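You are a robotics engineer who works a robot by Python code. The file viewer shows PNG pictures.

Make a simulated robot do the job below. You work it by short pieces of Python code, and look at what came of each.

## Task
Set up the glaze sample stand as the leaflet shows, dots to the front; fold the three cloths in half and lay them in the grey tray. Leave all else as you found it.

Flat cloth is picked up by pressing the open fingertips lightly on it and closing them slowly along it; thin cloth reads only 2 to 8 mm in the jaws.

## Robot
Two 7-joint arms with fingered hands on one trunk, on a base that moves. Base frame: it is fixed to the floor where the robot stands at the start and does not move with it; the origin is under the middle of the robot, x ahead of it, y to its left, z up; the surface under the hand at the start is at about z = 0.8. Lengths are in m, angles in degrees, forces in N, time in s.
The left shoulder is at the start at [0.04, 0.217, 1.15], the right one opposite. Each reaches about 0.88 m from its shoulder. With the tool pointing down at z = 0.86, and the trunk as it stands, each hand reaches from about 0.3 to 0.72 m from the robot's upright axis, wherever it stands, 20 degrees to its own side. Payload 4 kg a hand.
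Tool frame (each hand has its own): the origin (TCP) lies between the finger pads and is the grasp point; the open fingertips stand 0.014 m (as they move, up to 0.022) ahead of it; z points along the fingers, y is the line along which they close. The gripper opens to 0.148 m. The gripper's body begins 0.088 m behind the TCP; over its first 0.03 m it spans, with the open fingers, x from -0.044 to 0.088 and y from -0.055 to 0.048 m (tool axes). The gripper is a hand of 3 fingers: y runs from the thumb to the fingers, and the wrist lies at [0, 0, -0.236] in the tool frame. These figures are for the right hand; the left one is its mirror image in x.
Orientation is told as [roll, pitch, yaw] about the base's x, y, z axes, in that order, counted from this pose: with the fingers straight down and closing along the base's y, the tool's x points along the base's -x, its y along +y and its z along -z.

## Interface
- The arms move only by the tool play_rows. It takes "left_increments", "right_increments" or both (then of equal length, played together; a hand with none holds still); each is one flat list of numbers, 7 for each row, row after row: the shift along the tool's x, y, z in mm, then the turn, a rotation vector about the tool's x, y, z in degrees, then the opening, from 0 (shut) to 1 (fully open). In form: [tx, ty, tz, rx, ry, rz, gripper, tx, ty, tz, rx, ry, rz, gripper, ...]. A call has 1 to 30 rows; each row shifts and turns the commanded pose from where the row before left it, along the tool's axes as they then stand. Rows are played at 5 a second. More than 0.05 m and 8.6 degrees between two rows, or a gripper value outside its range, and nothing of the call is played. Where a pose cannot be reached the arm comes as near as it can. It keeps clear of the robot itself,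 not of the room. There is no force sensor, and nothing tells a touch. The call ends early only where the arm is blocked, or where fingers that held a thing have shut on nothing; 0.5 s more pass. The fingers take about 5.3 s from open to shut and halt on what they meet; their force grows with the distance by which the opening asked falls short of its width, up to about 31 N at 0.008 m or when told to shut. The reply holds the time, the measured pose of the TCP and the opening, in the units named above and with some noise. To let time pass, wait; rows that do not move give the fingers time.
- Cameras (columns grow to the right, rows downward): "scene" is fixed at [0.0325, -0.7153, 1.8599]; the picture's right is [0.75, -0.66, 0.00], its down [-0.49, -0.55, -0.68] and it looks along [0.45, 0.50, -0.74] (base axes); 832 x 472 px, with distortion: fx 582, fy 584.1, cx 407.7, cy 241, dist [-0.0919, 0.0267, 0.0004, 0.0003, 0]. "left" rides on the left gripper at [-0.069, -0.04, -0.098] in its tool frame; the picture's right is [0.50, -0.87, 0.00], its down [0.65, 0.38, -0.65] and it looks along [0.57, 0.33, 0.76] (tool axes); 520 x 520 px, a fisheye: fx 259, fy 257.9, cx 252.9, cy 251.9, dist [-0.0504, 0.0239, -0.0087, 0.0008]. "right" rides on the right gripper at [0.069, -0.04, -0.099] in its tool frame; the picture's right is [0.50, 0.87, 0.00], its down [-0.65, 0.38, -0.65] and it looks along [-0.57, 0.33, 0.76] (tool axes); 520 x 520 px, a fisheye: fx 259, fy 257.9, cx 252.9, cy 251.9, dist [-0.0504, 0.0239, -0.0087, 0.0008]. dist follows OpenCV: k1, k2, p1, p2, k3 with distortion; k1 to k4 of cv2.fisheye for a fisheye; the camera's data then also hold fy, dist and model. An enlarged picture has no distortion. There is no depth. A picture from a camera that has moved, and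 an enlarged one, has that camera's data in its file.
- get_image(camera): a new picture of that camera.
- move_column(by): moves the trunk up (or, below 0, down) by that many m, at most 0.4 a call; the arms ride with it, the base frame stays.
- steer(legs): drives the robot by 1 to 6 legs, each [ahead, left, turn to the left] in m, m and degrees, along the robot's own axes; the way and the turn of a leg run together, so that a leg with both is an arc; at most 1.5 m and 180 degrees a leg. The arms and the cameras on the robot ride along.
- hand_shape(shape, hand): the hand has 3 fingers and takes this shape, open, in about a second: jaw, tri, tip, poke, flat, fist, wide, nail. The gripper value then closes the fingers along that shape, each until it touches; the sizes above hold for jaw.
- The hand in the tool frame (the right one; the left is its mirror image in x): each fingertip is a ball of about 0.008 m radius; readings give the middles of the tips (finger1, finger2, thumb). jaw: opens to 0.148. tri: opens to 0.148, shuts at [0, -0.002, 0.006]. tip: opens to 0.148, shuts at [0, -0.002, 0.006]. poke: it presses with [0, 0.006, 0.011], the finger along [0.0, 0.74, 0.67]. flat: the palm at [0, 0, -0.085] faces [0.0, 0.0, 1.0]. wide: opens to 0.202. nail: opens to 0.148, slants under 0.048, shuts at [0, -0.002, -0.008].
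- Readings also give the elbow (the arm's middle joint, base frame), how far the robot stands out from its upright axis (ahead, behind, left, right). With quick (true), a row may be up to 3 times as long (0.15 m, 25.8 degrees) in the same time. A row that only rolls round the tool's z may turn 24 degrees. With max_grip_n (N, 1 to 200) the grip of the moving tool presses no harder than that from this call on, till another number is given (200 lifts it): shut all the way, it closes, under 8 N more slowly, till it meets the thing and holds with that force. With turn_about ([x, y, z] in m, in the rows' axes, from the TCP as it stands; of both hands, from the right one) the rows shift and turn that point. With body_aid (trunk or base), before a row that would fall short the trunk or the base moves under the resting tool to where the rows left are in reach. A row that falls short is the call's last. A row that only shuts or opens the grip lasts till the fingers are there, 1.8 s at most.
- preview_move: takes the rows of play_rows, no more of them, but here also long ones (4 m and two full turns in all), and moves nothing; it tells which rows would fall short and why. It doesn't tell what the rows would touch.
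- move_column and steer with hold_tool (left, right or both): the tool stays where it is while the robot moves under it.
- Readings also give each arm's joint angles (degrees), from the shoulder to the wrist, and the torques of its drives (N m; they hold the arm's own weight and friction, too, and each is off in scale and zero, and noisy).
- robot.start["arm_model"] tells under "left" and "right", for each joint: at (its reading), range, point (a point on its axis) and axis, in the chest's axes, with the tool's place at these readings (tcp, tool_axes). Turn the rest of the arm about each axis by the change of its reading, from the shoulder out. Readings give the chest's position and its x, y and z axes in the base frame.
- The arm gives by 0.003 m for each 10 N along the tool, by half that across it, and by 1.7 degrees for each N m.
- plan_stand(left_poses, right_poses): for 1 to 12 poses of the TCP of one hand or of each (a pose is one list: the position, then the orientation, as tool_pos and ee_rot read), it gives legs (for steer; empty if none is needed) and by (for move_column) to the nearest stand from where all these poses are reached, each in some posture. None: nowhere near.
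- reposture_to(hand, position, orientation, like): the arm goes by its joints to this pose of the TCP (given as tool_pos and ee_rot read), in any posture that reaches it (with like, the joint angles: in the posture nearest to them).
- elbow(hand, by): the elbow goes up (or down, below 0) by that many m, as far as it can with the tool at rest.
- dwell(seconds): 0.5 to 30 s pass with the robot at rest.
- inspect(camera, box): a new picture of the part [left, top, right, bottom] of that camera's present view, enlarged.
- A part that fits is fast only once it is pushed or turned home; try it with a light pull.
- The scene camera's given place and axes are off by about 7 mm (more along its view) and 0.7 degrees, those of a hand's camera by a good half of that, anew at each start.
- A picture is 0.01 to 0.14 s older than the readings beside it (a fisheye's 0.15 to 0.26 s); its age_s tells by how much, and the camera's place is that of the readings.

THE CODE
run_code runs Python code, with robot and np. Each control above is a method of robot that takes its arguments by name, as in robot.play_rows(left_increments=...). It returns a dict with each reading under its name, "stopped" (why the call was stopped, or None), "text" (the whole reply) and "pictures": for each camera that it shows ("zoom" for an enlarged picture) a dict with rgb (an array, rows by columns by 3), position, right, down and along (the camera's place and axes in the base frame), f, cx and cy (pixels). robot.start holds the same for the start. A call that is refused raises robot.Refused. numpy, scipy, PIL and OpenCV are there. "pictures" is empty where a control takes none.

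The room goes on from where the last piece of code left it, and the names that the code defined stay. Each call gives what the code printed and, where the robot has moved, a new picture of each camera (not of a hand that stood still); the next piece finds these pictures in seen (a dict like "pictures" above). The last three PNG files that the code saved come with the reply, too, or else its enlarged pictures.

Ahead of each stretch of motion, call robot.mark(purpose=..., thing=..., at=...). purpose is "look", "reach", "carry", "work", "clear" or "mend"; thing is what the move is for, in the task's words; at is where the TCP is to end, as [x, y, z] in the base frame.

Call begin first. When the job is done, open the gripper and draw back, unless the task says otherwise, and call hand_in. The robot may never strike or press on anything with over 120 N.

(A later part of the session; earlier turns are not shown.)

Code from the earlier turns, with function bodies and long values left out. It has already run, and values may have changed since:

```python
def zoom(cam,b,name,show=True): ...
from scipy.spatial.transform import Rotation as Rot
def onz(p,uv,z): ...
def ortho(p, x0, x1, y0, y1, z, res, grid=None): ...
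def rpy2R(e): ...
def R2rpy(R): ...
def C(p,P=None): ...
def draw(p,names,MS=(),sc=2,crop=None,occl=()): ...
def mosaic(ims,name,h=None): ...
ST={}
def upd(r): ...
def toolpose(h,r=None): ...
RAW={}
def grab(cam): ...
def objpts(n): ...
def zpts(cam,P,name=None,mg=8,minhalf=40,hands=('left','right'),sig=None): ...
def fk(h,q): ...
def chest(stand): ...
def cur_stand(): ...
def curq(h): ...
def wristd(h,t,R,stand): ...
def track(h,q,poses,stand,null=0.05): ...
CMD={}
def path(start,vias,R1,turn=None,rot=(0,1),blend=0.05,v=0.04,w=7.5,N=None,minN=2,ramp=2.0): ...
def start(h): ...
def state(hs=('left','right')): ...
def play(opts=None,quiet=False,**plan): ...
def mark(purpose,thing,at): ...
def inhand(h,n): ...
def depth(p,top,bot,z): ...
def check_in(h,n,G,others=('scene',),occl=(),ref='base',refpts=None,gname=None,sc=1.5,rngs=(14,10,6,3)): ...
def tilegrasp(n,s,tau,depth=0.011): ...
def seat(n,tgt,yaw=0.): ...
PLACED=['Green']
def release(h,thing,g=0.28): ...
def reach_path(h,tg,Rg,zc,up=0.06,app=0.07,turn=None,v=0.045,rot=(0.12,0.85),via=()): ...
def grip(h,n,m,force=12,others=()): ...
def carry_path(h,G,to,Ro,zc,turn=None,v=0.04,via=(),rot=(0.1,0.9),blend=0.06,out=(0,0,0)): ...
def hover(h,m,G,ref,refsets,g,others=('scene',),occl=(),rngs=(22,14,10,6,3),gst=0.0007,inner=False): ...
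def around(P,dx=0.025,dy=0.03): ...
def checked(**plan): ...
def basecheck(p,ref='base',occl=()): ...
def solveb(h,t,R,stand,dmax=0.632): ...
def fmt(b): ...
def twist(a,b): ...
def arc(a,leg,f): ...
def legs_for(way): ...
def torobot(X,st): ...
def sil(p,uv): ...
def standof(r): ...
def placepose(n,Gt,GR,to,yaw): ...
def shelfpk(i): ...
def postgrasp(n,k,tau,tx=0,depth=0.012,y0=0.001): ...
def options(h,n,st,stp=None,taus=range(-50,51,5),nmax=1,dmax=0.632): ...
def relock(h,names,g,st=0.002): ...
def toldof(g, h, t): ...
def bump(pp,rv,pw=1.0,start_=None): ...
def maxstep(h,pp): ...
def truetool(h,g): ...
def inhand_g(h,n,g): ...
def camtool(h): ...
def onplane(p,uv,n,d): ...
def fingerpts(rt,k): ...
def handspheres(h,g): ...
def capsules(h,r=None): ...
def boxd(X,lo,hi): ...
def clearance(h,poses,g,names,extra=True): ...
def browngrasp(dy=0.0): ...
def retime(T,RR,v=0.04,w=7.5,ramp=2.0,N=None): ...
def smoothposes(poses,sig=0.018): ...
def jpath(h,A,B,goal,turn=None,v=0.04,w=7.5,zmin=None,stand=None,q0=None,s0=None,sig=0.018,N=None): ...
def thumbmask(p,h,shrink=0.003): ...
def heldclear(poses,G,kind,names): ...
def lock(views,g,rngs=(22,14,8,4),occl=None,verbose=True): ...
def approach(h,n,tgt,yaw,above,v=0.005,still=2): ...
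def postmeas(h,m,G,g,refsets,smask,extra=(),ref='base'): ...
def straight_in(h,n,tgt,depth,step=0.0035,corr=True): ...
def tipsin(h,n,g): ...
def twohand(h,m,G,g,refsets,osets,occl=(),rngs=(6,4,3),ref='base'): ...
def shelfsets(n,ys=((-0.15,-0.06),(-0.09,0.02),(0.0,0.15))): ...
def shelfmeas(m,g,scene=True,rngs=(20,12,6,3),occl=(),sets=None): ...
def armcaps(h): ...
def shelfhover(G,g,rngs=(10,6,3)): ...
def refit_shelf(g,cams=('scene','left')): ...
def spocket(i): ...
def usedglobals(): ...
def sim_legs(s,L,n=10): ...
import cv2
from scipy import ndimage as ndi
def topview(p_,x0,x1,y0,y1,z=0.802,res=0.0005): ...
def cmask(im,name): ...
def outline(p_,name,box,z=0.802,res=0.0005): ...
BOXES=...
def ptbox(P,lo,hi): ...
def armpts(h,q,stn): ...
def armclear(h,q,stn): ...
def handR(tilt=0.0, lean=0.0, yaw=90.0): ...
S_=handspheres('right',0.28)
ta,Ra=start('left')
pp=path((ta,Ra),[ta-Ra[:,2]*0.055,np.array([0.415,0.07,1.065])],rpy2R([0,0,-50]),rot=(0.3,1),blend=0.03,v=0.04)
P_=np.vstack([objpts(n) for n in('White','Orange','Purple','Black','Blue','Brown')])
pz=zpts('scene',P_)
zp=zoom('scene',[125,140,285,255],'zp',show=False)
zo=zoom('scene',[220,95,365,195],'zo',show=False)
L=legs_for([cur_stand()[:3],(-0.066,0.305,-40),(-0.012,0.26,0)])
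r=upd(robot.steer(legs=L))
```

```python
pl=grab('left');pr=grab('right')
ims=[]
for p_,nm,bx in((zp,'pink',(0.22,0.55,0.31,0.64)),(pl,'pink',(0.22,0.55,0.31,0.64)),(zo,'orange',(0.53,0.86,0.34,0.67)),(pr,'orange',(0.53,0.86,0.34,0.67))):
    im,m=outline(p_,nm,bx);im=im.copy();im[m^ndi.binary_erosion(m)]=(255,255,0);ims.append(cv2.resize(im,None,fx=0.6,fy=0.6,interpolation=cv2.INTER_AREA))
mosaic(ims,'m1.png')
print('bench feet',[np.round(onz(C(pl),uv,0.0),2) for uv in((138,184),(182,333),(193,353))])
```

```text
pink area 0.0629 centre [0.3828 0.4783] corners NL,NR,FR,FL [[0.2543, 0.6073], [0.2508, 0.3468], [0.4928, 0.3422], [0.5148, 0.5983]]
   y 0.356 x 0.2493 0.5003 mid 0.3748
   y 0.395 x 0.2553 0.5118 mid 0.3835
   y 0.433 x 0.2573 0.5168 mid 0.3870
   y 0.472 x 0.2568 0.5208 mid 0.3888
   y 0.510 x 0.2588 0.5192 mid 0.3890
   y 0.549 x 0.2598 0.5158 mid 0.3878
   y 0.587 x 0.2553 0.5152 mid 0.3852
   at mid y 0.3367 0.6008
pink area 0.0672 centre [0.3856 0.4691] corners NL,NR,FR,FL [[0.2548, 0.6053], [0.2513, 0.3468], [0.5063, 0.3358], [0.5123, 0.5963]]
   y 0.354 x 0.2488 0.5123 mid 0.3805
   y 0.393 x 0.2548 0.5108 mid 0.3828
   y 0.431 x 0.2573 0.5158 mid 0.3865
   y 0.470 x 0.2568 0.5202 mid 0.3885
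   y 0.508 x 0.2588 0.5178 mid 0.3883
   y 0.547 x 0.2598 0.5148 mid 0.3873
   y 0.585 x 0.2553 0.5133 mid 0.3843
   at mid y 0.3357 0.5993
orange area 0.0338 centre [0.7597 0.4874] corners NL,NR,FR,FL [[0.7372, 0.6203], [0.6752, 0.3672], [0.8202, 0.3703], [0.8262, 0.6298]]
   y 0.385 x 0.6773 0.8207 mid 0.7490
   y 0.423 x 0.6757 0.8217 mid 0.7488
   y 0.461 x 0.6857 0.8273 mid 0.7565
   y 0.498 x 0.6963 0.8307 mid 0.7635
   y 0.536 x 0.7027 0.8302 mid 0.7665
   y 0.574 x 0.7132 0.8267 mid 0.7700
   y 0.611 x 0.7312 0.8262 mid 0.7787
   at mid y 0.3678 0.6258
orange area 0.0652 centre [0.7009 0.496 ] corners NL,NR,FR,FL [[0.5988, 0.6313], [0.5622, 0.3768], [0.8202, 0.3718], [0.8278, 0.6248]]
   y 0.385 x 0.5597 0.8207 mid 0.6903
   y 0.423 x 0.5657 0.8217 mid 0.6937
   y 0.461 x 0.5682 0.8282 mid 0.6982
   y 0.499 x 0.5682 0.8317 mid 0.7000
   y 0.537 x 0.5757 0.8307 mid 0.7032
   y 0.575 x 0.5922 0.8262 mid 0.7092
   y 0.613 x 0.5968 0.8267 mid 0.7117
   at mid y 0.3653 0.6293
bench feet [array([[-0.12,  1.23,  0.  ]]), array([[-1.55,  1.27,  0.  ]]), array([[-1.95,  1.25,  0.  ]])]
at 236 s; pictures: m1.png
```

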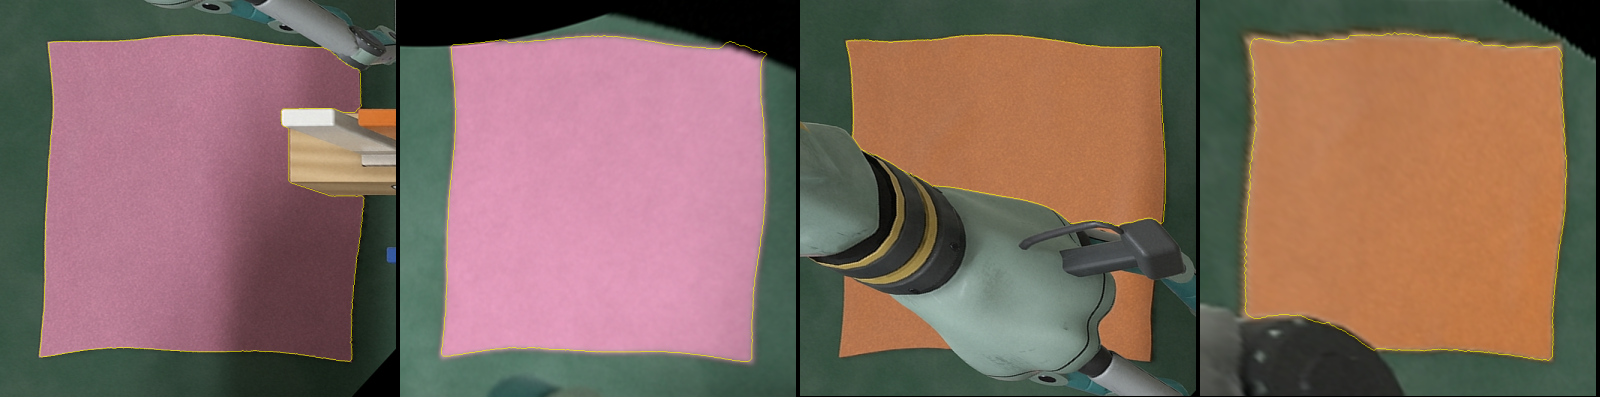

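```python
def path2(specL,specR):
    a=path(**specL);b=path(**specR);N=max(len(a),len(b))
    if len(a)<N: a=path(**specL,N=N)
    if len(b)<N: b=path(**specR,N=N)
    while len(a)<len(b): a.append(a[-1])
    while len(b)<len(a): b.append(b[-1])
    return a,b
def armsim(h,pp,null=0.02):
    tr=track(h,curq(h),pp,cur_stand(),null=null);return round(min(armclear(h,qq,cur_stand()) for qq in tr[4]),3),np.round(armpts(h,tr[4][-1],cur_stand())[1][3],3)
PINK={'left':np.array([0.386-0.0055,0.568,0.0]),'right':np.array([0.3815-0.0055,0.368,0.0])}
Rv=handR()
zh=0.835
a,b=path2(dict(start=start('left'),vias=[PINK['left']+[0,0.005,0.92],PINK['left']+[0,0,zh]],R1=Rv,rot=(0,0.8),blend=0.05,v=0.04),
          dict(start=start('right'),vias=[PINK['right']+[0,-0.01,1.03],PINK['right']+[0,0,0.93],PINK['right']+[0,0,zh]],R1=Rv,blend=0.06,v=0.04))
a+=[a[-1]]*2;b+=[b[-1]]*2
for (t,R),(t2,R2) in zip(a,b): print(np.round(t,3),np.round(R2rpy(R)),np.round(t2,3),np.round(R2rpy(R2)))
G0=0.32
print(clearance('right',b+[(PINK['right']+[0,0,0.813],Rv)],G0,PLACED),armsim('right',b),armsim('right',b,0.0),armsim('left',a))
checked(left=(a,G0),right=(b,G0))
```

```text
[0.33  0.623 1.057] [-0. -0. 32.] [0.364 0.235 1.072] [-0.  0. 89.]
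[0.337 0.616 1.037] [-0. -0. 37.] [0.366 0.258 1.064] [-0.  0. 89.]
[0.344 0.608 1.017] [-0. -0. 44.] [0.369 0.288 1.054] [-0.  0. 89.]
[0.351 0.602 1.   ] [-0. -0. 51.] [0.372 0.318 1.042] [-0.  0. 90.]
[0.357 0.596 0.983] [-0. -0. 58.] [0.375 0.344 1.023] [-0.  0. 90.]
[0.363 0.59  0.967] [-0. -0. 65.] [0.376 0.36  0.996] [-0.  0. 90.]
[0.369 0.584 0.95 ] [-0. -0. 72.] [0.376 0.364 0.964] [-0. -0. 90.]
[0.374 0.579 0.93 ] [-0. -0. 79.] [0.376 0.367 0.932] [-0.  0. 90.]
[0.378 0.574 0.907] [-0. -0. 86.] [0.376 0.368 0.899] [-0.  0. 90.]
[0.38  0.57  0.872] [ 0.  0. 90.] [0.376 0.368 0.867] [-0.  0. 90.]
[0.38  0.569 0.844] [ 0.  0. 90.] [0.376 0.368 0.843] [-0.  0. 90.]
[0.38  0.568 0.835] [ 0.  0. 90.] [0.376 0.368 0.835] [ 0.  0. 90.]
[0.38  0.568 0.835] [ 0.  0. 90.] [0.376 0.368 0.835] [ 0.  0. 90.]
[0.38  0.568 0.835] [ 0.  0. 90.] [0.376 0.368 0.835] [ 0.  0. 90.]
{'Shelf': 13, 'PostB': 30} (np.float64(0.058), array([0.384, 0.095, 1.131])) (np.float64(0.026), array([0.381, 0.09 , 1.096])) (np.float64(0.274), array([0.208, 0.787, 1.088]))
sim left: margin 19 selfclear 0.207 err 0.0000 q [  79.   64.  -93.  121. -131.   98.   29.]
sim right: margin 18 selfclear 0.088 err 0.0000 q [  91.   -5. -106.   94. -116.   88.   73.]
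preview 14 rows: every row is in reach
left fingertips at the last pose, as now bent (base frame): [[0.368, 0.592, 0.828], [0.367, 0.545, 0.828], [0.409, 0.57, 0.828]]
right fingertips at the last pose, as now bent (base frame): [[0.363, 0.344, 0.829], [0.362, 0.394, 0.829], [0.406, 0.369, 0.829]]
at 236 s; pictures: scene
```

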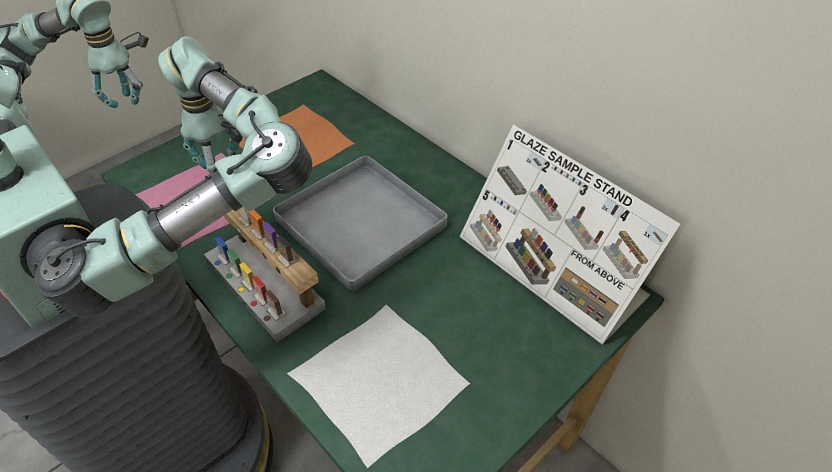

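```python
PINK={'left':np.array([0.386-0.0055,0.566,0.0]),'right':np.array([0.3817-0.0055,0.371,0.0])}
zh=0.895
a,b=path2(dict(start=start('left'),vias=[PINK['left']+[0,0.005,0.94],PINK['left']+[0,0,zh]],R1=Rv,rot=(0,0.9),blend=0.05,v=0.04),
          dict(start=start('right'),vias=[PINK['right']+[0,0.0,1.03],PINK['right']+[0,0,zh]],R1=Rv,blend=0.06,v=0.04))
a+=[a[-1]];b+=[b[-1]]
print(clearance('right',b,G0,PLACED),armsim('right',b,0.0))
gl=np.minimum(np.linspace(0.26,0.36,len(a)),G0);gr=np.minimum(np.linspace(0.28,0.36,len(a)),G0)
gl=np.where(np.arange(len(a))<3,0.26,G0);gr=np.where(np.arange(len(a))<3,0.28,G0)
checked(left=(a,gl),right=(b,gr))
mark('reach','pink cloth',PINK['right']+[0,0,0.815])
play(left=(a,gl),right=(b,gr))
print(armclear('right',curq('right'),cur_stand()))
```

```text
{} (np.float64(0.067), array([0.385, 0.092, 1.137]))
sim left: margin 19 selfclear 0.206 err 0.0000 q [  87.   64.  -91.  123. -127.  106.   26.]
sim right: margin 18 selfclear 0.102 err 0.0000 q [  97.   -5. -102.   95. -111.   92.   70.]
preview 12 rows: every row is in reach
left fingertips at the last pose, as now bent (base frame): [[0.368, 0.59, 0.888], [0.367, 0.543, 0.888], [0.409, 0.567, 0.888]]
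right fingertips at the last pose, as now bent (base frame): [[0.363, 0.346, 0.889], [0.362, 0.396, 0.889], [0.406, 0.371, 0.889]]
left [0.3805 0.5671 0.8943] [-0.1, 0.1, 90.0] open 0.0465 q [61.5, 61.7, -57.8, 124.6, -143.7, 128.7, 12.7] elbow [0.21, 0.783, 1.075] err [ 0.   1.1 -0.7] [-0.1 -0.1  0. ]
   tips [[-27.2, 15.9, 6.7], [27.8, 16.3, 5.9], [0.3, -32.1, 6.2]] tq [16.46, 3.48, 6.49, 1.57, 0.13, -0.21, -0.22]
right [0.3765 0.3708 0.8945] [-0.2, 0.0, 89.9] open 0.0486 q [87.8, -3.3, -91.5, 96.4, -127.2, 107.8, 64.9] elbow [0.386, 0.09, 1.14] err [ 0.3 -0.2 -0.5] [-0.  -0.2 -0.1]
   tips [[27.4, 16.2, 6.1], [-27.8, 16.1, 6.0], [-0.1, -32.4, 6.2]] tq [15.93, -1.05, 4.89, -0.43, 0.2, 0.39, -0.03]
t 239.2 base [-0.015, 0.2608, -0.5] chest [-0.0099, 0.2611, 1.1538] stopped None
0.06998415321778133
at 239 s; pictures: scene, right, left
```

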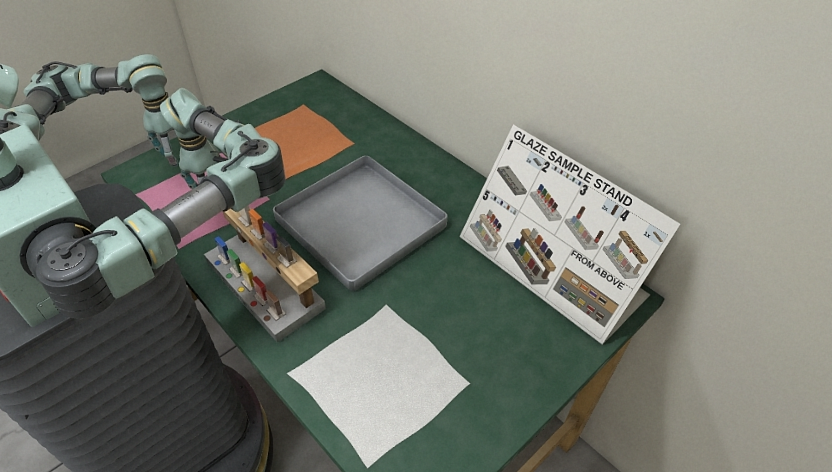

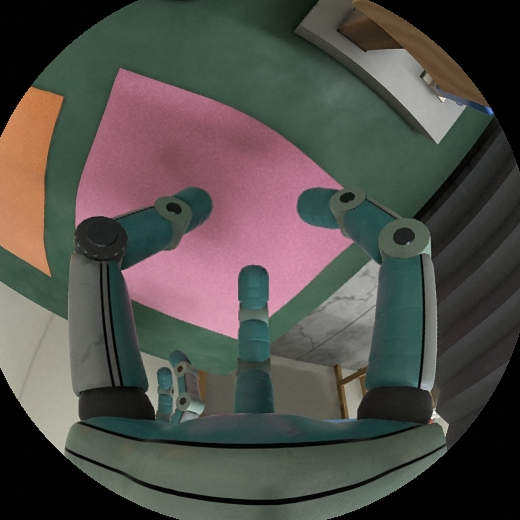

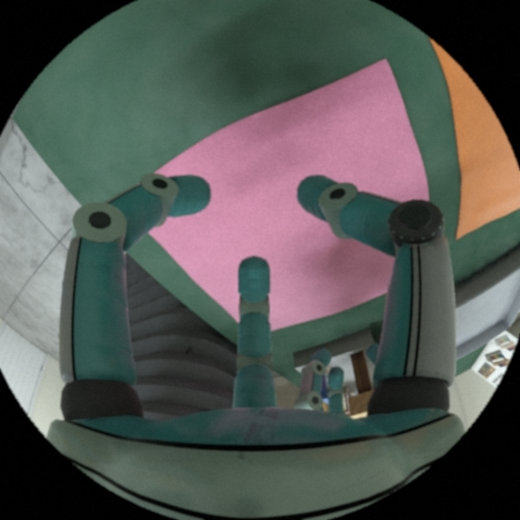

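```python
mark('reach','pink cloth',PINK['right']+[0,0,0.815])
r=upd(robot.elbow(hand='right',by=0.05));print(r['stopped'],ST['right_elbow'],ST['right_joint angles'],ST['right_tool_pos'])
CMD['right']=(PINK['right']+[0,0,zh],Rv) if np.linalg.norm(toolpose('right')[0]-PINK['right']-[0,0,zh])<0.002 else toolpose('right')
zh=0.822
a,b=path2(dict(start=start('left'),vias=[PINK['left']+[0,0,zh]],R1=Rv,v=0.025,ramp=1.5),dict(start=start('right'),vias=[PINK['right']+[0,0,zh]],R1=Rv,v=0.025,ramp=1.5))
a+=[a[-1]];b+=[b[-1]]
ac=armsim('right',b,0.0);print(clearance('right',b,G0,PLACED),ac)
assert ac[0]>0.04
checked(left=(a,G0),right=(b,G0))
play(left=(a,G0),right=(b,G0))
print(armclear('right',curq('right'),cur_stand()))
for c in('left','right'): grab(c)
ims=[]
for h in('left','right'):
    t,R=toolpose(h);pz=zpts(h,np.array([t+[dx,dy,-0.02] for dx in(-.05,.05) for dy in(-.05,.05)]));ims.append(pz['rgb'])
mosaic(ims,'m1.png')
```

```text
None [0.384, 0.095, 1.189] [96.8, -4.3, -101.1, 96.5, -112.6, 92.8, 71.4] [0.3761, 0.3711, 0.8946]
{'Shelf': 16, 'PostB': 35} (np.float64(0.061), array([0.384, 0.103, 1.137]))
sim left: margin 21 selfclear 0.200 err 0.0000 q [  67.   63.  -79.  121. -137.  105.   25.]
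sim right: margin 18 selfclear 0.084 err 0.0000 q [  90.   -5. -107.   93. -117.   86.   73.]
preview 6 rows: every row is in reach
left fingertips at the last pose, as now bent (base frame): [[0.365, 0.594, 0.815], [0.365, 0.539, 0.815], [0.413, 0.567, 0.815]]
right fingertips at the last pose, as now bent (base frame): [[0.361, 0.344, 0.816], [0.361, 0.399, 0.816], [0.409, 0.372, 0.816]]
left [0.3811 0.5671 0.8216] [-0.1, 0.1, 89.9] open 0.0465 q [51.2, 60.5, -58.5, 122.1, -147.6, 118.8, 15.6] elbow [0.197, 0.779, 1.037] err [ 0.6  1.1 -0.4] [-0.1 -0.1 -0.1]
   tips [[-27.2, 15.9, 6.7], [27.8, 16.3, 5.9], [0.3, -32.1, 6.2]] tq [16.43, 5.21, 5.55, 3.02, -0.05, -0.16, -0.09]
right [0.3771 0.3711 0.8218] [-0.1, 0.0, 89.9] open 0.0486 q [89.3, -5.3, -106.4, 94.0, -118.0, 87.7, 73.7] elbow [0.385, 0.101, 1.139] err [ 0.9  0.1 -0.2] [-0.  -0.1 -0.1]
   tips [[27.4, 16.2, 6.1], [-27.8, 16.1, 6.0], [-0.1, -32.4, 6.2]] tq [15.17, -0.88, 4.49, -1.06, 0.03, 0.32, 0.01]
t 241.6 base [-0.015, 0.2608, -0.5] chest [-0.0099, 0.2611, 1.1511] stopped None
0.06370134313893215
at 242 s; pictures: scene, right, left, m1.png
```

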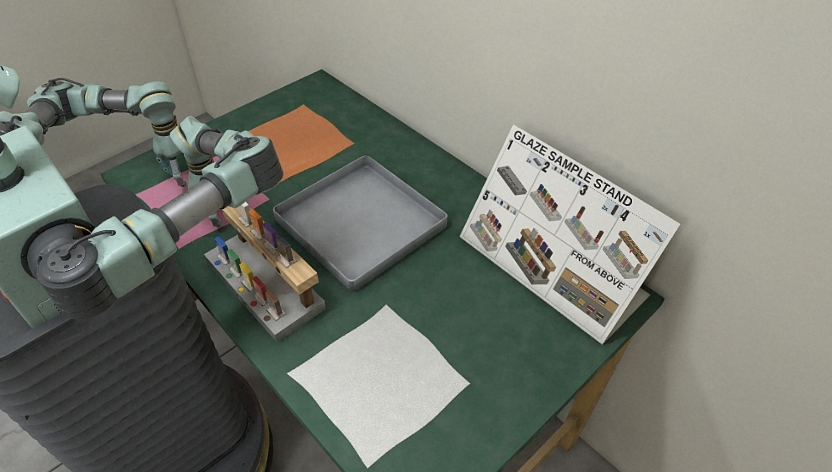

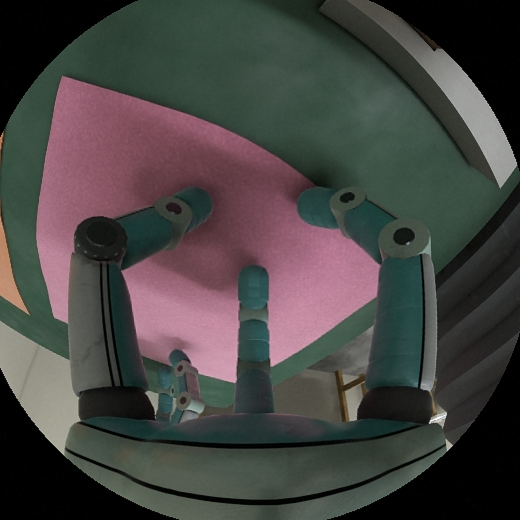

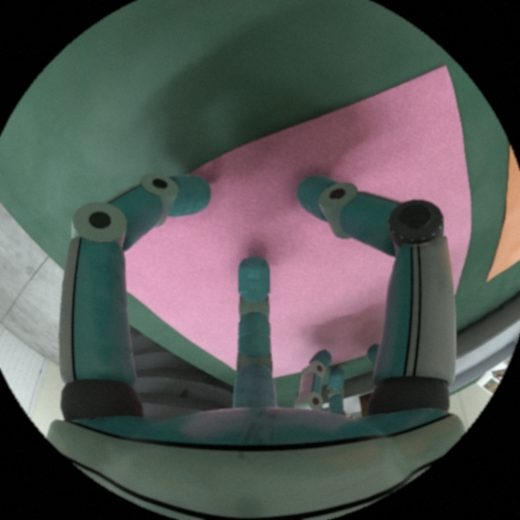

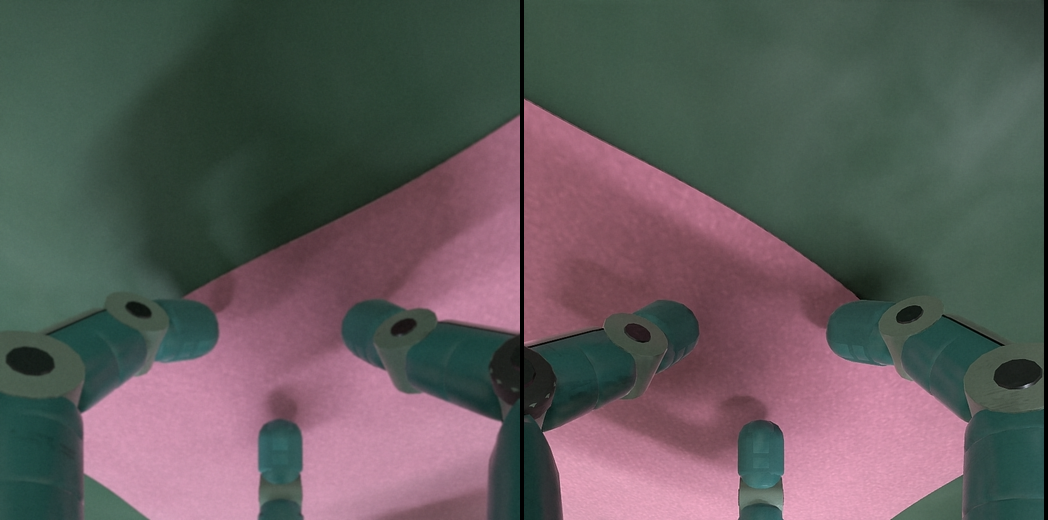

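```python
def tq(h): return np.array(ST[h+'_joint torques'])
def force(h,t0):
    cp,cR=chest(cur_stand());t,R,P7,A7=fk(h,curq(h));J=np.cross(A7,t-P7).T
    return cR@np.linalg.lstsq(J.T,-(tq(h)-t0),rcond=None)[0]
T0={h:tq(h) for h in('left','right')}
zs=[0.819,0.816,0.8135,0.8135]
mark('reach','pink cloth',PINK['right']+[0,0,0.8135])
play(left=([(PINK['left']+[0,0,z],Rv) for z in zs],G0),right=([(PINK['right']+[0,0,z],Rv) for z in zs],G0))
for h in('left','right'): print(h,np.round(force(h,T0[h]),1))
for c in('left','right'): grab(c)
ims=[]
for h,o in(('left','right'),('right','left')):
    t,R=toolpose(o);pz=zpts(h,np.array([t+[dx,dy,dz] for dx in(-.04,.04) for dy in(-.03,.03) for dz in(-0.02,0.0)]));ims.append(pz['rgb'])
mosaic(ims,'m1.png')
```

```text
left [0.3813 0.5673 0.8153] [0.0, 0.1, 90.0] open 0.0476 q [50.4, 60.3, -58.7, 121.3, -147.9, 118.0, 15.6] elbow [0.197, 0.778, 1.034] err [0.8 1.3 1.8] [-0.1  0.   0. ]
   tips [[-27.2, 15.9, 6.7], [27.8, 16.3, 5.9], [0.3, -32.1, 6.2]] tq [14.04, 4.9, 4.68, 1.7, -0.07, -0.31, -0.18]
right [0.3768 0.3711 0.8154] [-0.2, 0.0, 89.9] open 0.049 q [88.5, -5.5, -106.9, 93.4, -118.4, 87.3, 73.6] elbow [0.384, 0.102, 1.134] err [0.6 0.1 1.9] [-0.  -0.2 -0.1]
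   tips [[27.0, 16.0, 4.8], [-28.2, 15.4, 4.9], [-0.1, -32.4, 6.2]] tq [13.89, -2.12, 2.67, -1.26, 0.12, 0.41, 0.02]
t 242.7 base [-0.015, 0.2608, -0.5] chest [-0.0109, 0.2605, 1.1512] stopped None
left [-1.5 -0.6  7.1]
right [ 0.2 -1.2  5.1]
at 243 s; pictures: scene, right, left, m1.png
```

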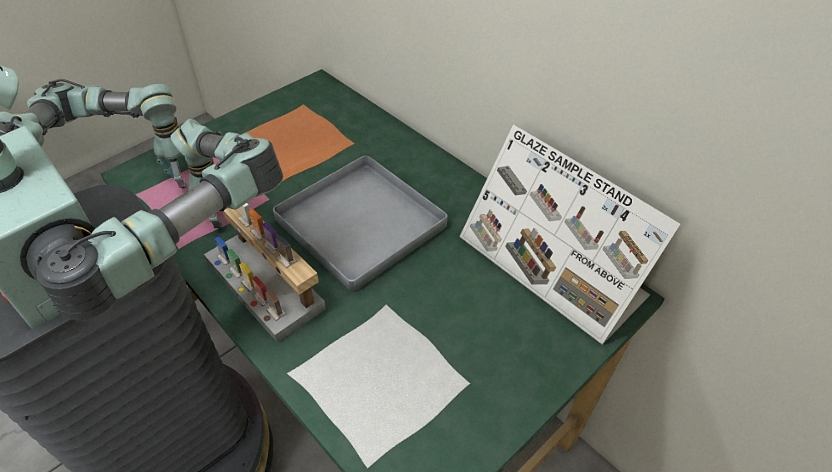

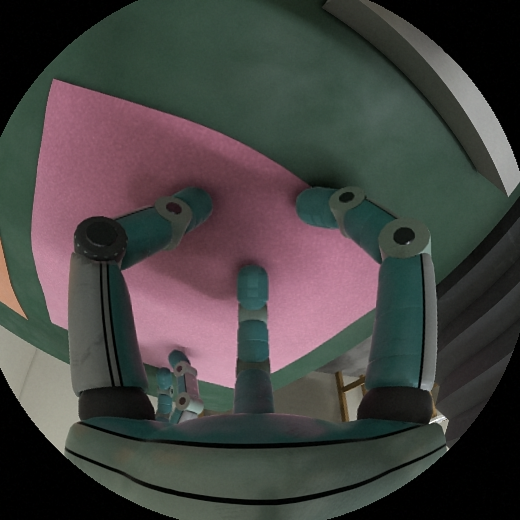

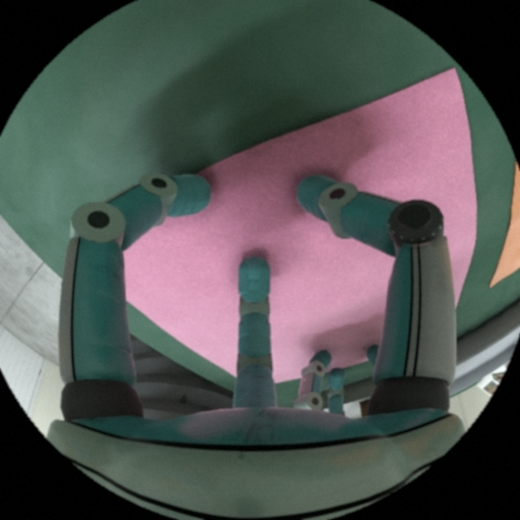

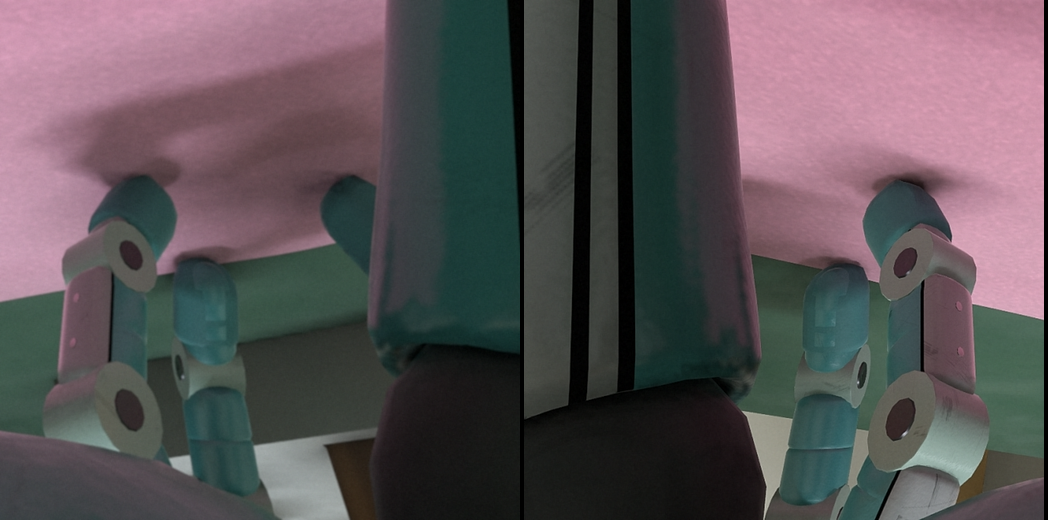

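```python
n_=10;gs=np.r_[np.linspace(G0,0,n_+1)[1:],0,0];fr=np.r_[np.linspace(0,1,n_+1)[1:],1,1]
a=[(PINK['left']+[0,-0.008*f_,0.8135],Rv) for f_ in fr];b=[(PINK['right']+[0,0.008*f_,0.8135],Rv) for f_ in fr]
mark('work','pink cloth',b[-1][0])
play(dict(max_grip_n=20),left=(a,gs),right=(b,gs))
for h in('left','right'): print(h,np.round(force(h,T0[h]),1))
def handzooms(name='m1.png',w=0.06):
    ims=[]
    for c in('left','right'): grab(c)
    for h in('left','right'):
        t,R=toolpose(h);pz=zpts(h,np.array([t+[dx,dy,-0.01] for dx in(-w,w) for dy in(-w,w)]));ims.append(pz['rgb'])
    mosaic(ims,name)
handzooms()
```

```text
STOPPED time: 245.7
left_tool_pos: [0.381, 0.5645, 0.8146]
left_ee_rot: [-0.2, 0.1, 90.0]
left_opening: 0.0325
left_shape: jaw
left_fingertips: [[-0.0184, 0.0101, 0.0053], [0.0187, 0.0119, 0.0054], [-0.0003, -0.0241, 0.005]]
left_joint angles: [50.3, 60.0, -58.8, 121.7, -148.2, 117.9, 16.1]
left_joint torques: [14.87, 5.15, 4.82, 1.94, -0.06, -0.08, -0.2]
left_elbow: [0.198, 0.777, 1.033]
right_tool_pos: [0.3761, 0.3743, 0.8159]
right_ee_rot: [-0.2, -0.1, 89.9]
right_opening: 0.0333
right_shape: jaw
right_fingertips: [[0.0209, 0.0125, 0.0066], [-0.0205, 0.012, 0.0055], [-0.0004, -0.0248, 0.0067]]
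right_joint angles: [88.5, -5.9, -106.8, 93.1, -118.4, 87.3, 73.7]
right_joint torques: [14.25, -2.46, 3.75, -0.89, 0.16, 0.51, 0.1]
right_elbow: [0.384, 0.105, 1.134]
left joints allow a turn about the tool's z of: [210.0, -170.0]
right joints allow a turn about the tool's z of: [130.0, -250.0]
trunk travel left (down, up): [-0.322, 0.183]
robot x, y, heading: [-0.015, 0.2608, -0.5]
stands out: [0.47, 0.28, 0.6, 0.28]
chest position: [-0.0109, 0.2606, 1.1511]
chest axes: [[1.0, -0.0091, -0.0034], [0.0091, 1.0, -0.0016], [0.0034, 0.0016, 1.0]]
stopped in row 3 (right hand): the held thing left the tool; the commanded pose is now the measured one
left [0.381  0.5645 0.8146] [-0.2, 0.1, 90.0] open 0.0325 q [50.3, 60.0, -58.8, 121.7, -148.2, 117.9, 16.1] elbow [0.198, 0.777, 1.033]
   tips [[-18.4, 10.1, 5.3], [18.7, 11.9, 5.4], [-0.3, -24.1, 5.0]] tq [14.87, 5.15, 4.82, 1.94, -0.06, -0.08, -0.2]
right [0.3761 0.3743 0.8159] [-0.2, -0.1, 89.9] open 0.0333 q [88.5, -5.9, -106.8, 93.1, -118.4, 87.3, 73.7] elbow [0.384, 0.105, 1.134]
   tips [[20.9, 12.5, 6.6], [-20.5, 12.0, 5.5], [-0.4, -24.8, 6.7]] tq [14.25, -2.46, 3.75, -0.89, 0.16, 0.51, 0.1]
t 245.7 base [-0.015, 0.2608, -0.5] chest [-0.0109, 0.2606, 1.1511] stopped stopped in row 3 (right hand): the held thing left the tool; the commanded pose is now the measured one
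left [-0.9 -0.8  4.9]
right [ 1.2 -1.5  2.6]
at 246 s; pictures: scene, right, left, m1.png
```

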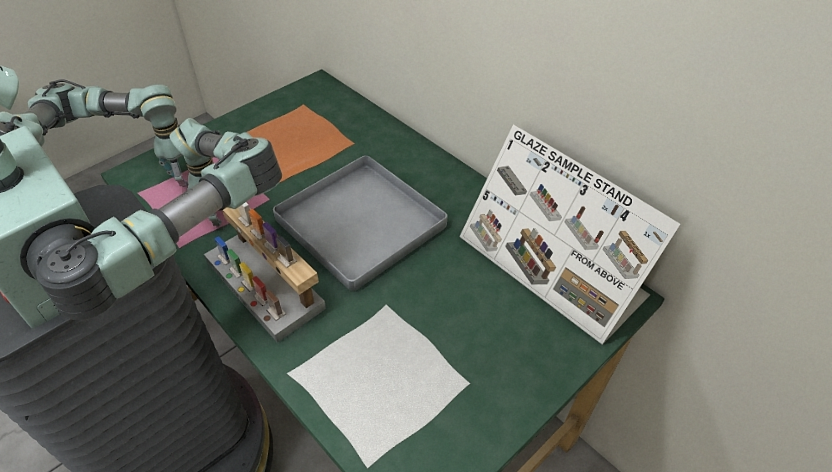

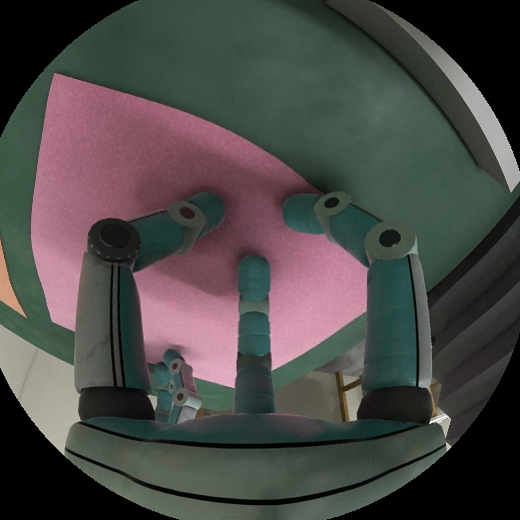

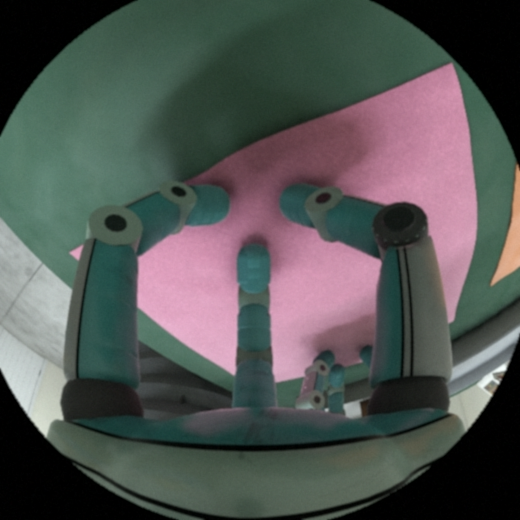

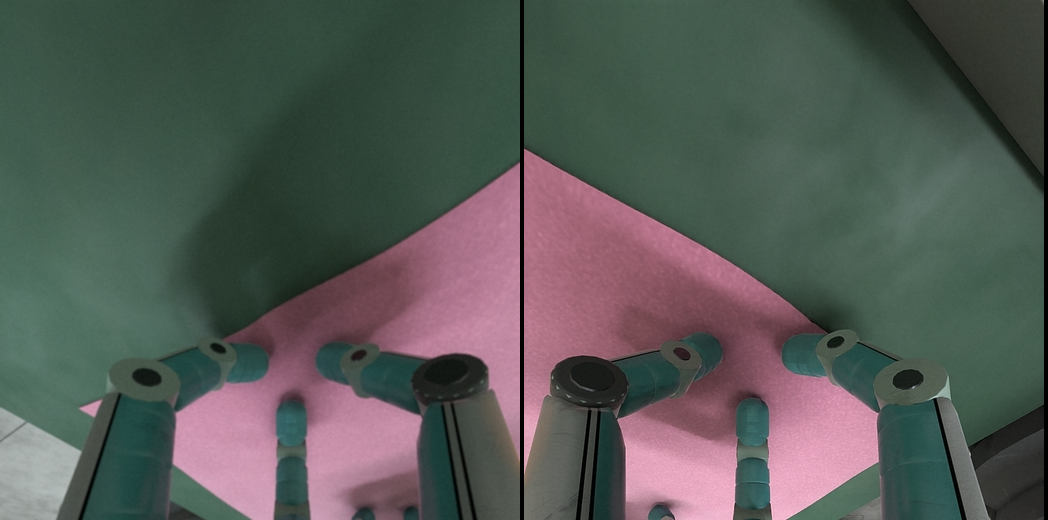

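```python
def tops(box,name='m1.png',z=0.802,res=0.0005,cams=('left','right'),grid=0.02,fresh=True):
    ims=[]
    for c in cams:
        p_=grab(c) if fresh else RAW[c]
        ims.append(ortho(C(p_),*box,z,res,grid))
    mosaic(ims,name);return ims
_=tops((0.22,0.55,0.31,0.64))
ims=[]
for h,o in(('left','right'),('right','left')):
    t,R=toolpose(o);pz=zpts(h,np.array([t+[dx,dy,dz] for dx in(-.04,.04) for dy in(-.03,.03) for dz in(-0.02,0.0)]));ims.append(pz['rgb'])
mosaic(ims,'m2.png')
print(CMD)
```

```text
{}
at 246 s; pictures: m1.png, m2.png
```

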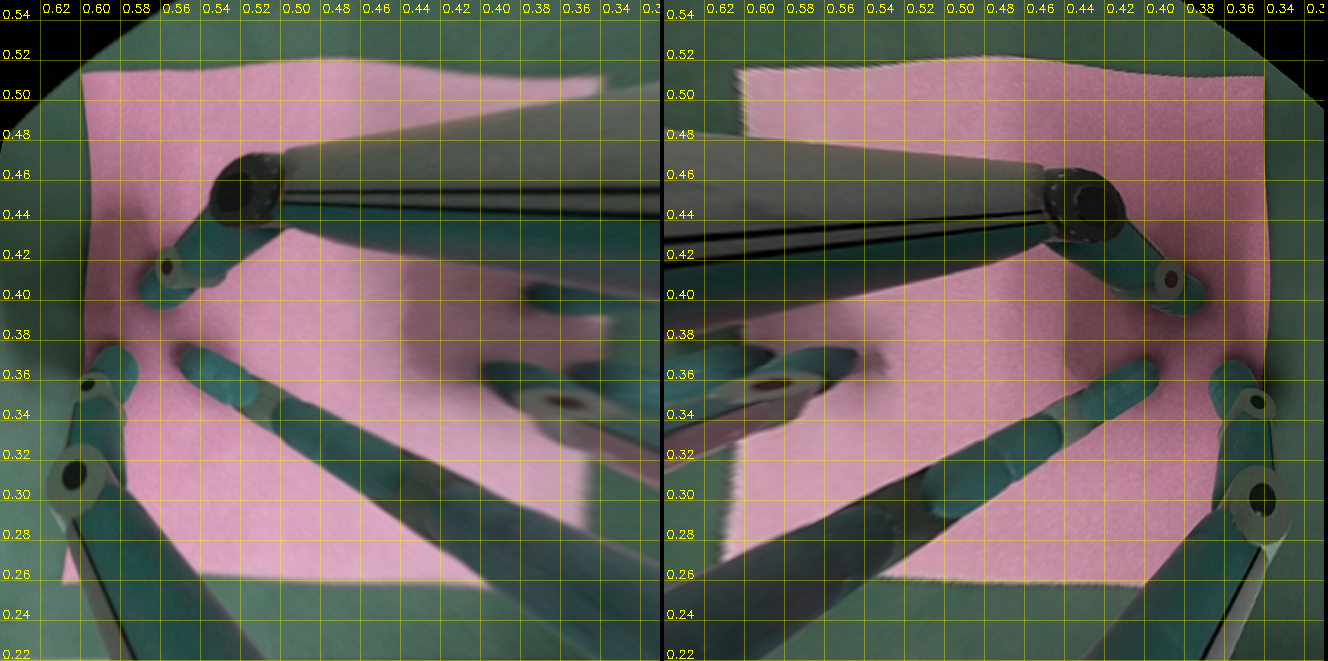

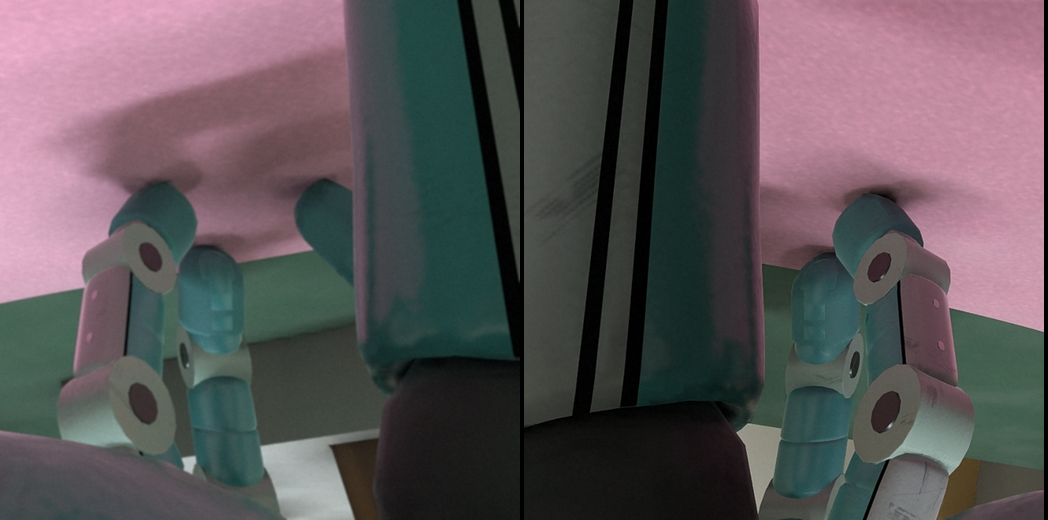

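```python
cur={h:toolpose(h)[0].copy() for h in('left','right')}
gl=ST['left_opening']/0.148;gr=ST['right_opening']/0.148
def at(h,z,dy=0.): return (np.array([PINK[h][0],cur[h][1]+dy,z]),Rv)
mark('work','pink cloth',at('right',0.812)[0])
play(left=([at('left',0.8125),at('left',0.8115)],0.224),right=([at('right',0.813),at('right',0.8115)],0.224))
for h in('left','right'): print(h,np.round(force(h,T0[h]),1))
play(dict(max_grip_n=20),left=([at('left',0.8115,-0.001*k) for k in(1,2,3,4,5,5,5)],0),right=([at('right',0.8115,0.001*k) for k in(1,2,3,4,5,5,5)],0))
for h in('left','right'): print(h,np.round(force(h,T0[h]),1))
_=tops((0.22,0.55,0.31,0.64),'m2.png')
handzooms(w=0.04)
```

```text
left [0.3817 0.5645 0.8151] [-0.7, 0.0, 90.0] open 0.0329 q [50.2, 60.0, -58.7, 121.7, -148.5, 117.6, 16.3] elbow [0.197, 0.777, 1.033] err [1.2 0.  3.6] [-0.  -0.7  0. ]
   tips [[-19.6, 11.8, 5.2], [21.2, 13.5, 5.1], [-0.2, -25.4, 6.9]] tq [9.51, 4.14, 2.15, 1.77, 0.67, 0.38, -0.11]
right [0.3759 0.3748 0.8158] [-0.2, -0.2, 90.0] open 0.0343 q [88.4, -6.0, -106.7, 92.8, -118.3, 87.2, 73.5] elbow [0.384, 0.105, 1.133] err [-0.3  0.5  4.3] [ 0.2 -0.2 -0. ]
   tips [[21.9, 11.7, 6.0], [-23.4, 12.8, 6.3], [-0.3, -25.5, 6.2]] tq [11.03, -0.61, 0.23, -1.09, -0.1, 0.53, 0.05]
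t 246.8 base [-0.0149, 0.2609, -0.5] chest [-0.012, 0.26, 1.1512] stopped None
left [ 2.   0.5 15.3]
right [-0.2  0.8 12.7]
STOPPED time: 248.7
left_tool_pos: [0.3807, 0.5604, 0.8141]
left_ee_rot: [-0.3, 0.1, 90.0]
left_opening: 0.0042
left_shape: jaw
left_fingertips: [[-0.0074, 0.0044, 0.005], [0.0072, 0.0046, 0.0049], [-0.0001, -0.0077, 0.0055]]
left_joint angles: [50.4, 59.5, -59.0, 122.0, -148.6, 118.2, 16.7]
left_joint torques: [12.61, 4.74, 3.26, 2.22, 0.02, -0.1, -0.19]
left_elbow: [0.2, 0.775, 1.031]
right_tool_pos: [0.3766, 0.3781, 0.8125]
right_ee_rot: [-0.1, 0.4, 90.0]
right_opening: 0.0157
right_shape: jaw
right_fingertips: [[0.0055, 0.0039, -0.0005], [-0.006, 0.0036, -0.0009], [0.0, -0.0049, 0.0005]]
right_joint angles: [88.2, -6.9, -107.1, 91.6, -118.1, 87.5, 73.1]
right_joint torques: [16.11, -0.98, 5.17, -0.27, 0.16, 0.55, 0.13]
right_elbow: [0.383, 0.111, 1.132]
left joints allow a turn about the tool's z of: [210.0, -170.0]
right joints allow a turn about the tool's z of: [130.0, -250.0]
trunk travel left (down, up): [-0.322, 0.183]
robot x, y, heading: [-0.015, 0.2609, -0.5]
stands out: [0.47, 0.28, 0.6, 0.28]
chest position: [-0.011, 0.2606, 1.1511]
chest axes: [[1.0, -0.0089, -0.0032], [0.0089, 1.0, -0.0016], [0.0033, 0.0016, 1.0]]
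stopped in row 6 (left hand): the held thing left the tool; the commanded pose is now the measured one
left [0.3807 0.5604 0.8141] [-0.3, 0.1, 90.0] open 0.0042 q [50.4, 59.5, -59.0, 122.0, -148.6, 118.2, 16.7] elbow [0.2, 0.775, 1.031]
   tips [[-7.4, 4.4, 5.0], [7.2, 4.6, 4.9], [-0.1, -7.7, 5.5]] tq [12.61, 4.74, 3.26, 2.22, 0.02, -0.1, -0.19]
right [0.3766 0.3781 0.8125] [-0.1, 0.4, 90.0] open 0.0157 q [88.2, -6.9, -107.1, 91.6, -118.1, 87.5, 73.1] elbow [0.383, 0.111, 1.132]
   tips [[5.5, 3.9, -0.5], [-6.0, 3.6, -0.9], [0.0, -4.9, 0.5]] tq [16.11, -0.98, 5.17, -0.27, 0.16, 0.55, 0.13]
t 248.7 base [-0.015, 0.2609, -0.5] chest [-0.011, 0.2606, 1.1511] stopped stopped in row 6 (left hand): the held thing left the tool; the commanded pose is now the measured one
left [ 0.4 -0.   9.7]
right [ 1.5  1.3 -3.9]
at 249 s; pictures: scene, right, left, m2.png, m1.png
```

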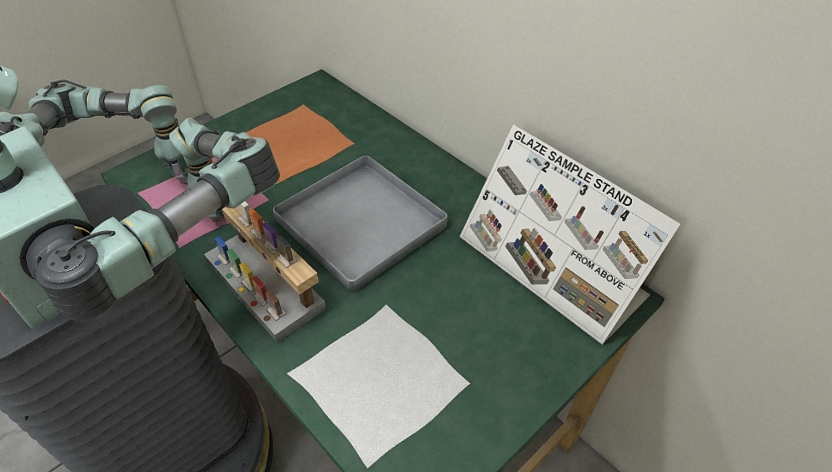

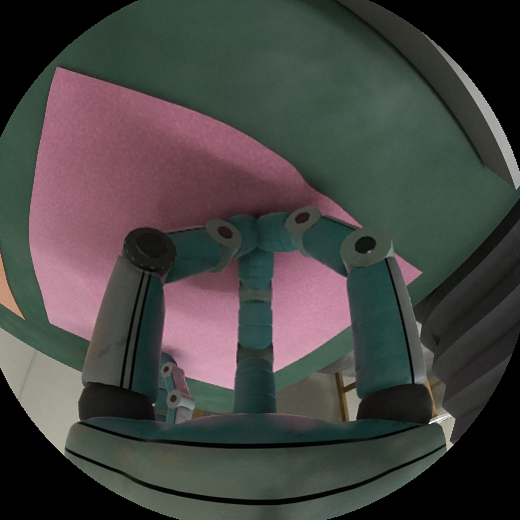

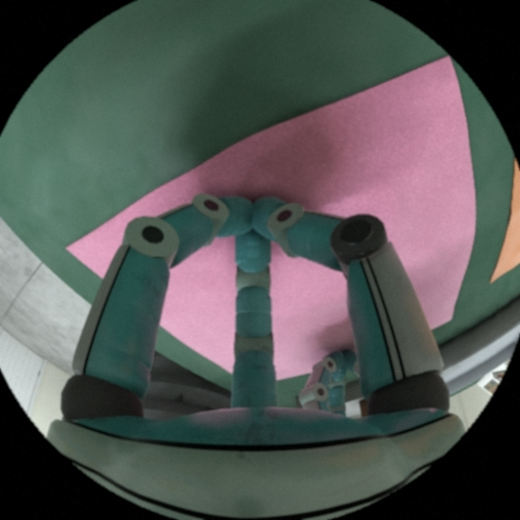

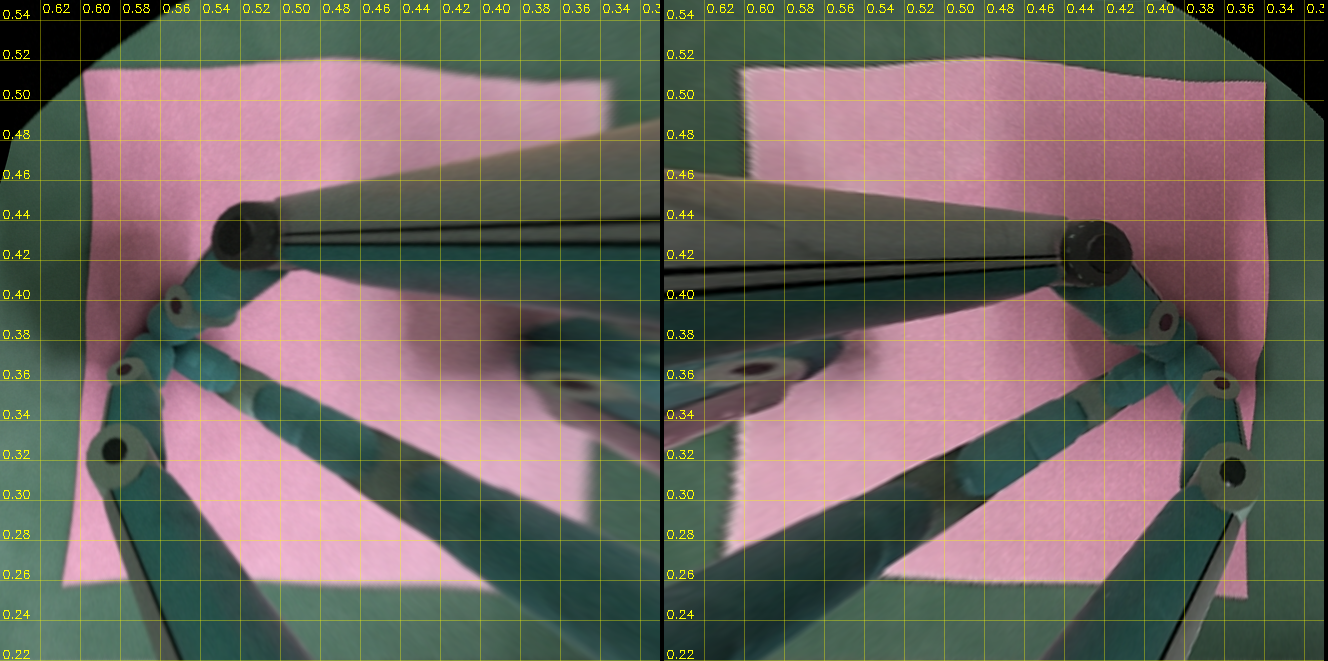

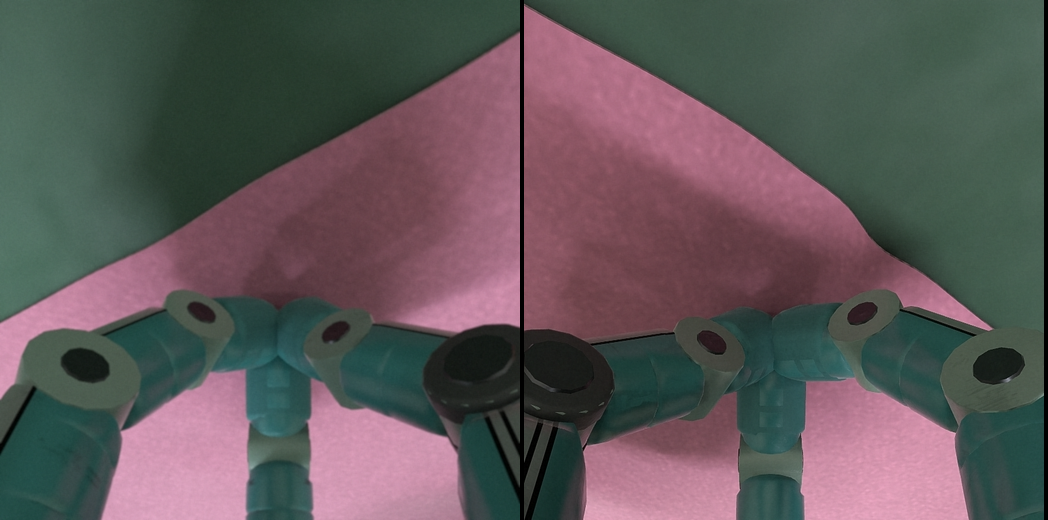

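```python
cur={h:toolpose(h)[0].copy() for h in('left','right')}
zs=[0.818,0.825,0.833,0.84,0.84,0.84]
mark('work','pink cloth',at('right',0.84)[0])
play(left=([at('left',z) for z in zs],0),right=([at('right',z) for z in zs],0))
handzooms(w=0.06)
```

```text
left [0.3803 0.5611 0.8361] [0.0, -0.2, 90.1] open 0.0 q [53.9, 60.0, -59.2, 123.2, -147.4, 121.6, 16.1] elbow [0.205, 0.777, 1.044] err [-0.2  0.7 -3.9] [0.2 0.  0.1]
   tips [[-5.7, 4.5, 7.0], [7.0, 4.8, 5.2], [-0.4, -5.3, 6.1]] tq [16.71, 4.62, 5.87, 2.53, 0.03, -0.07, -0.15]
right [0.376  0.3784 0.84  ] [0.0, -0.3, 89.9] open 0.0 q [90.9, -5.9, -104.8, 93.8, -116.5, 88.9, 73.1] elbow [0.384, 0.105, 1.15] err [-0.2  0.3  0. ] [ 0.3 -0.  -0.1]
   tips [[6.7, 3.8, 7.9], [-7.0, 3.9, 8.2], [-0.5, -7.1, 7.9]] tq [15.39, -1.49, 4.45, -0.98, 0.11, 0.43, 0.12]
t 250.9 base [-0.015, 0.2608, -0.5] chest [-0.01, 0.2611, 1.1511] stopped None
at 252 s; pictures: scene, right, left, m1.png
```

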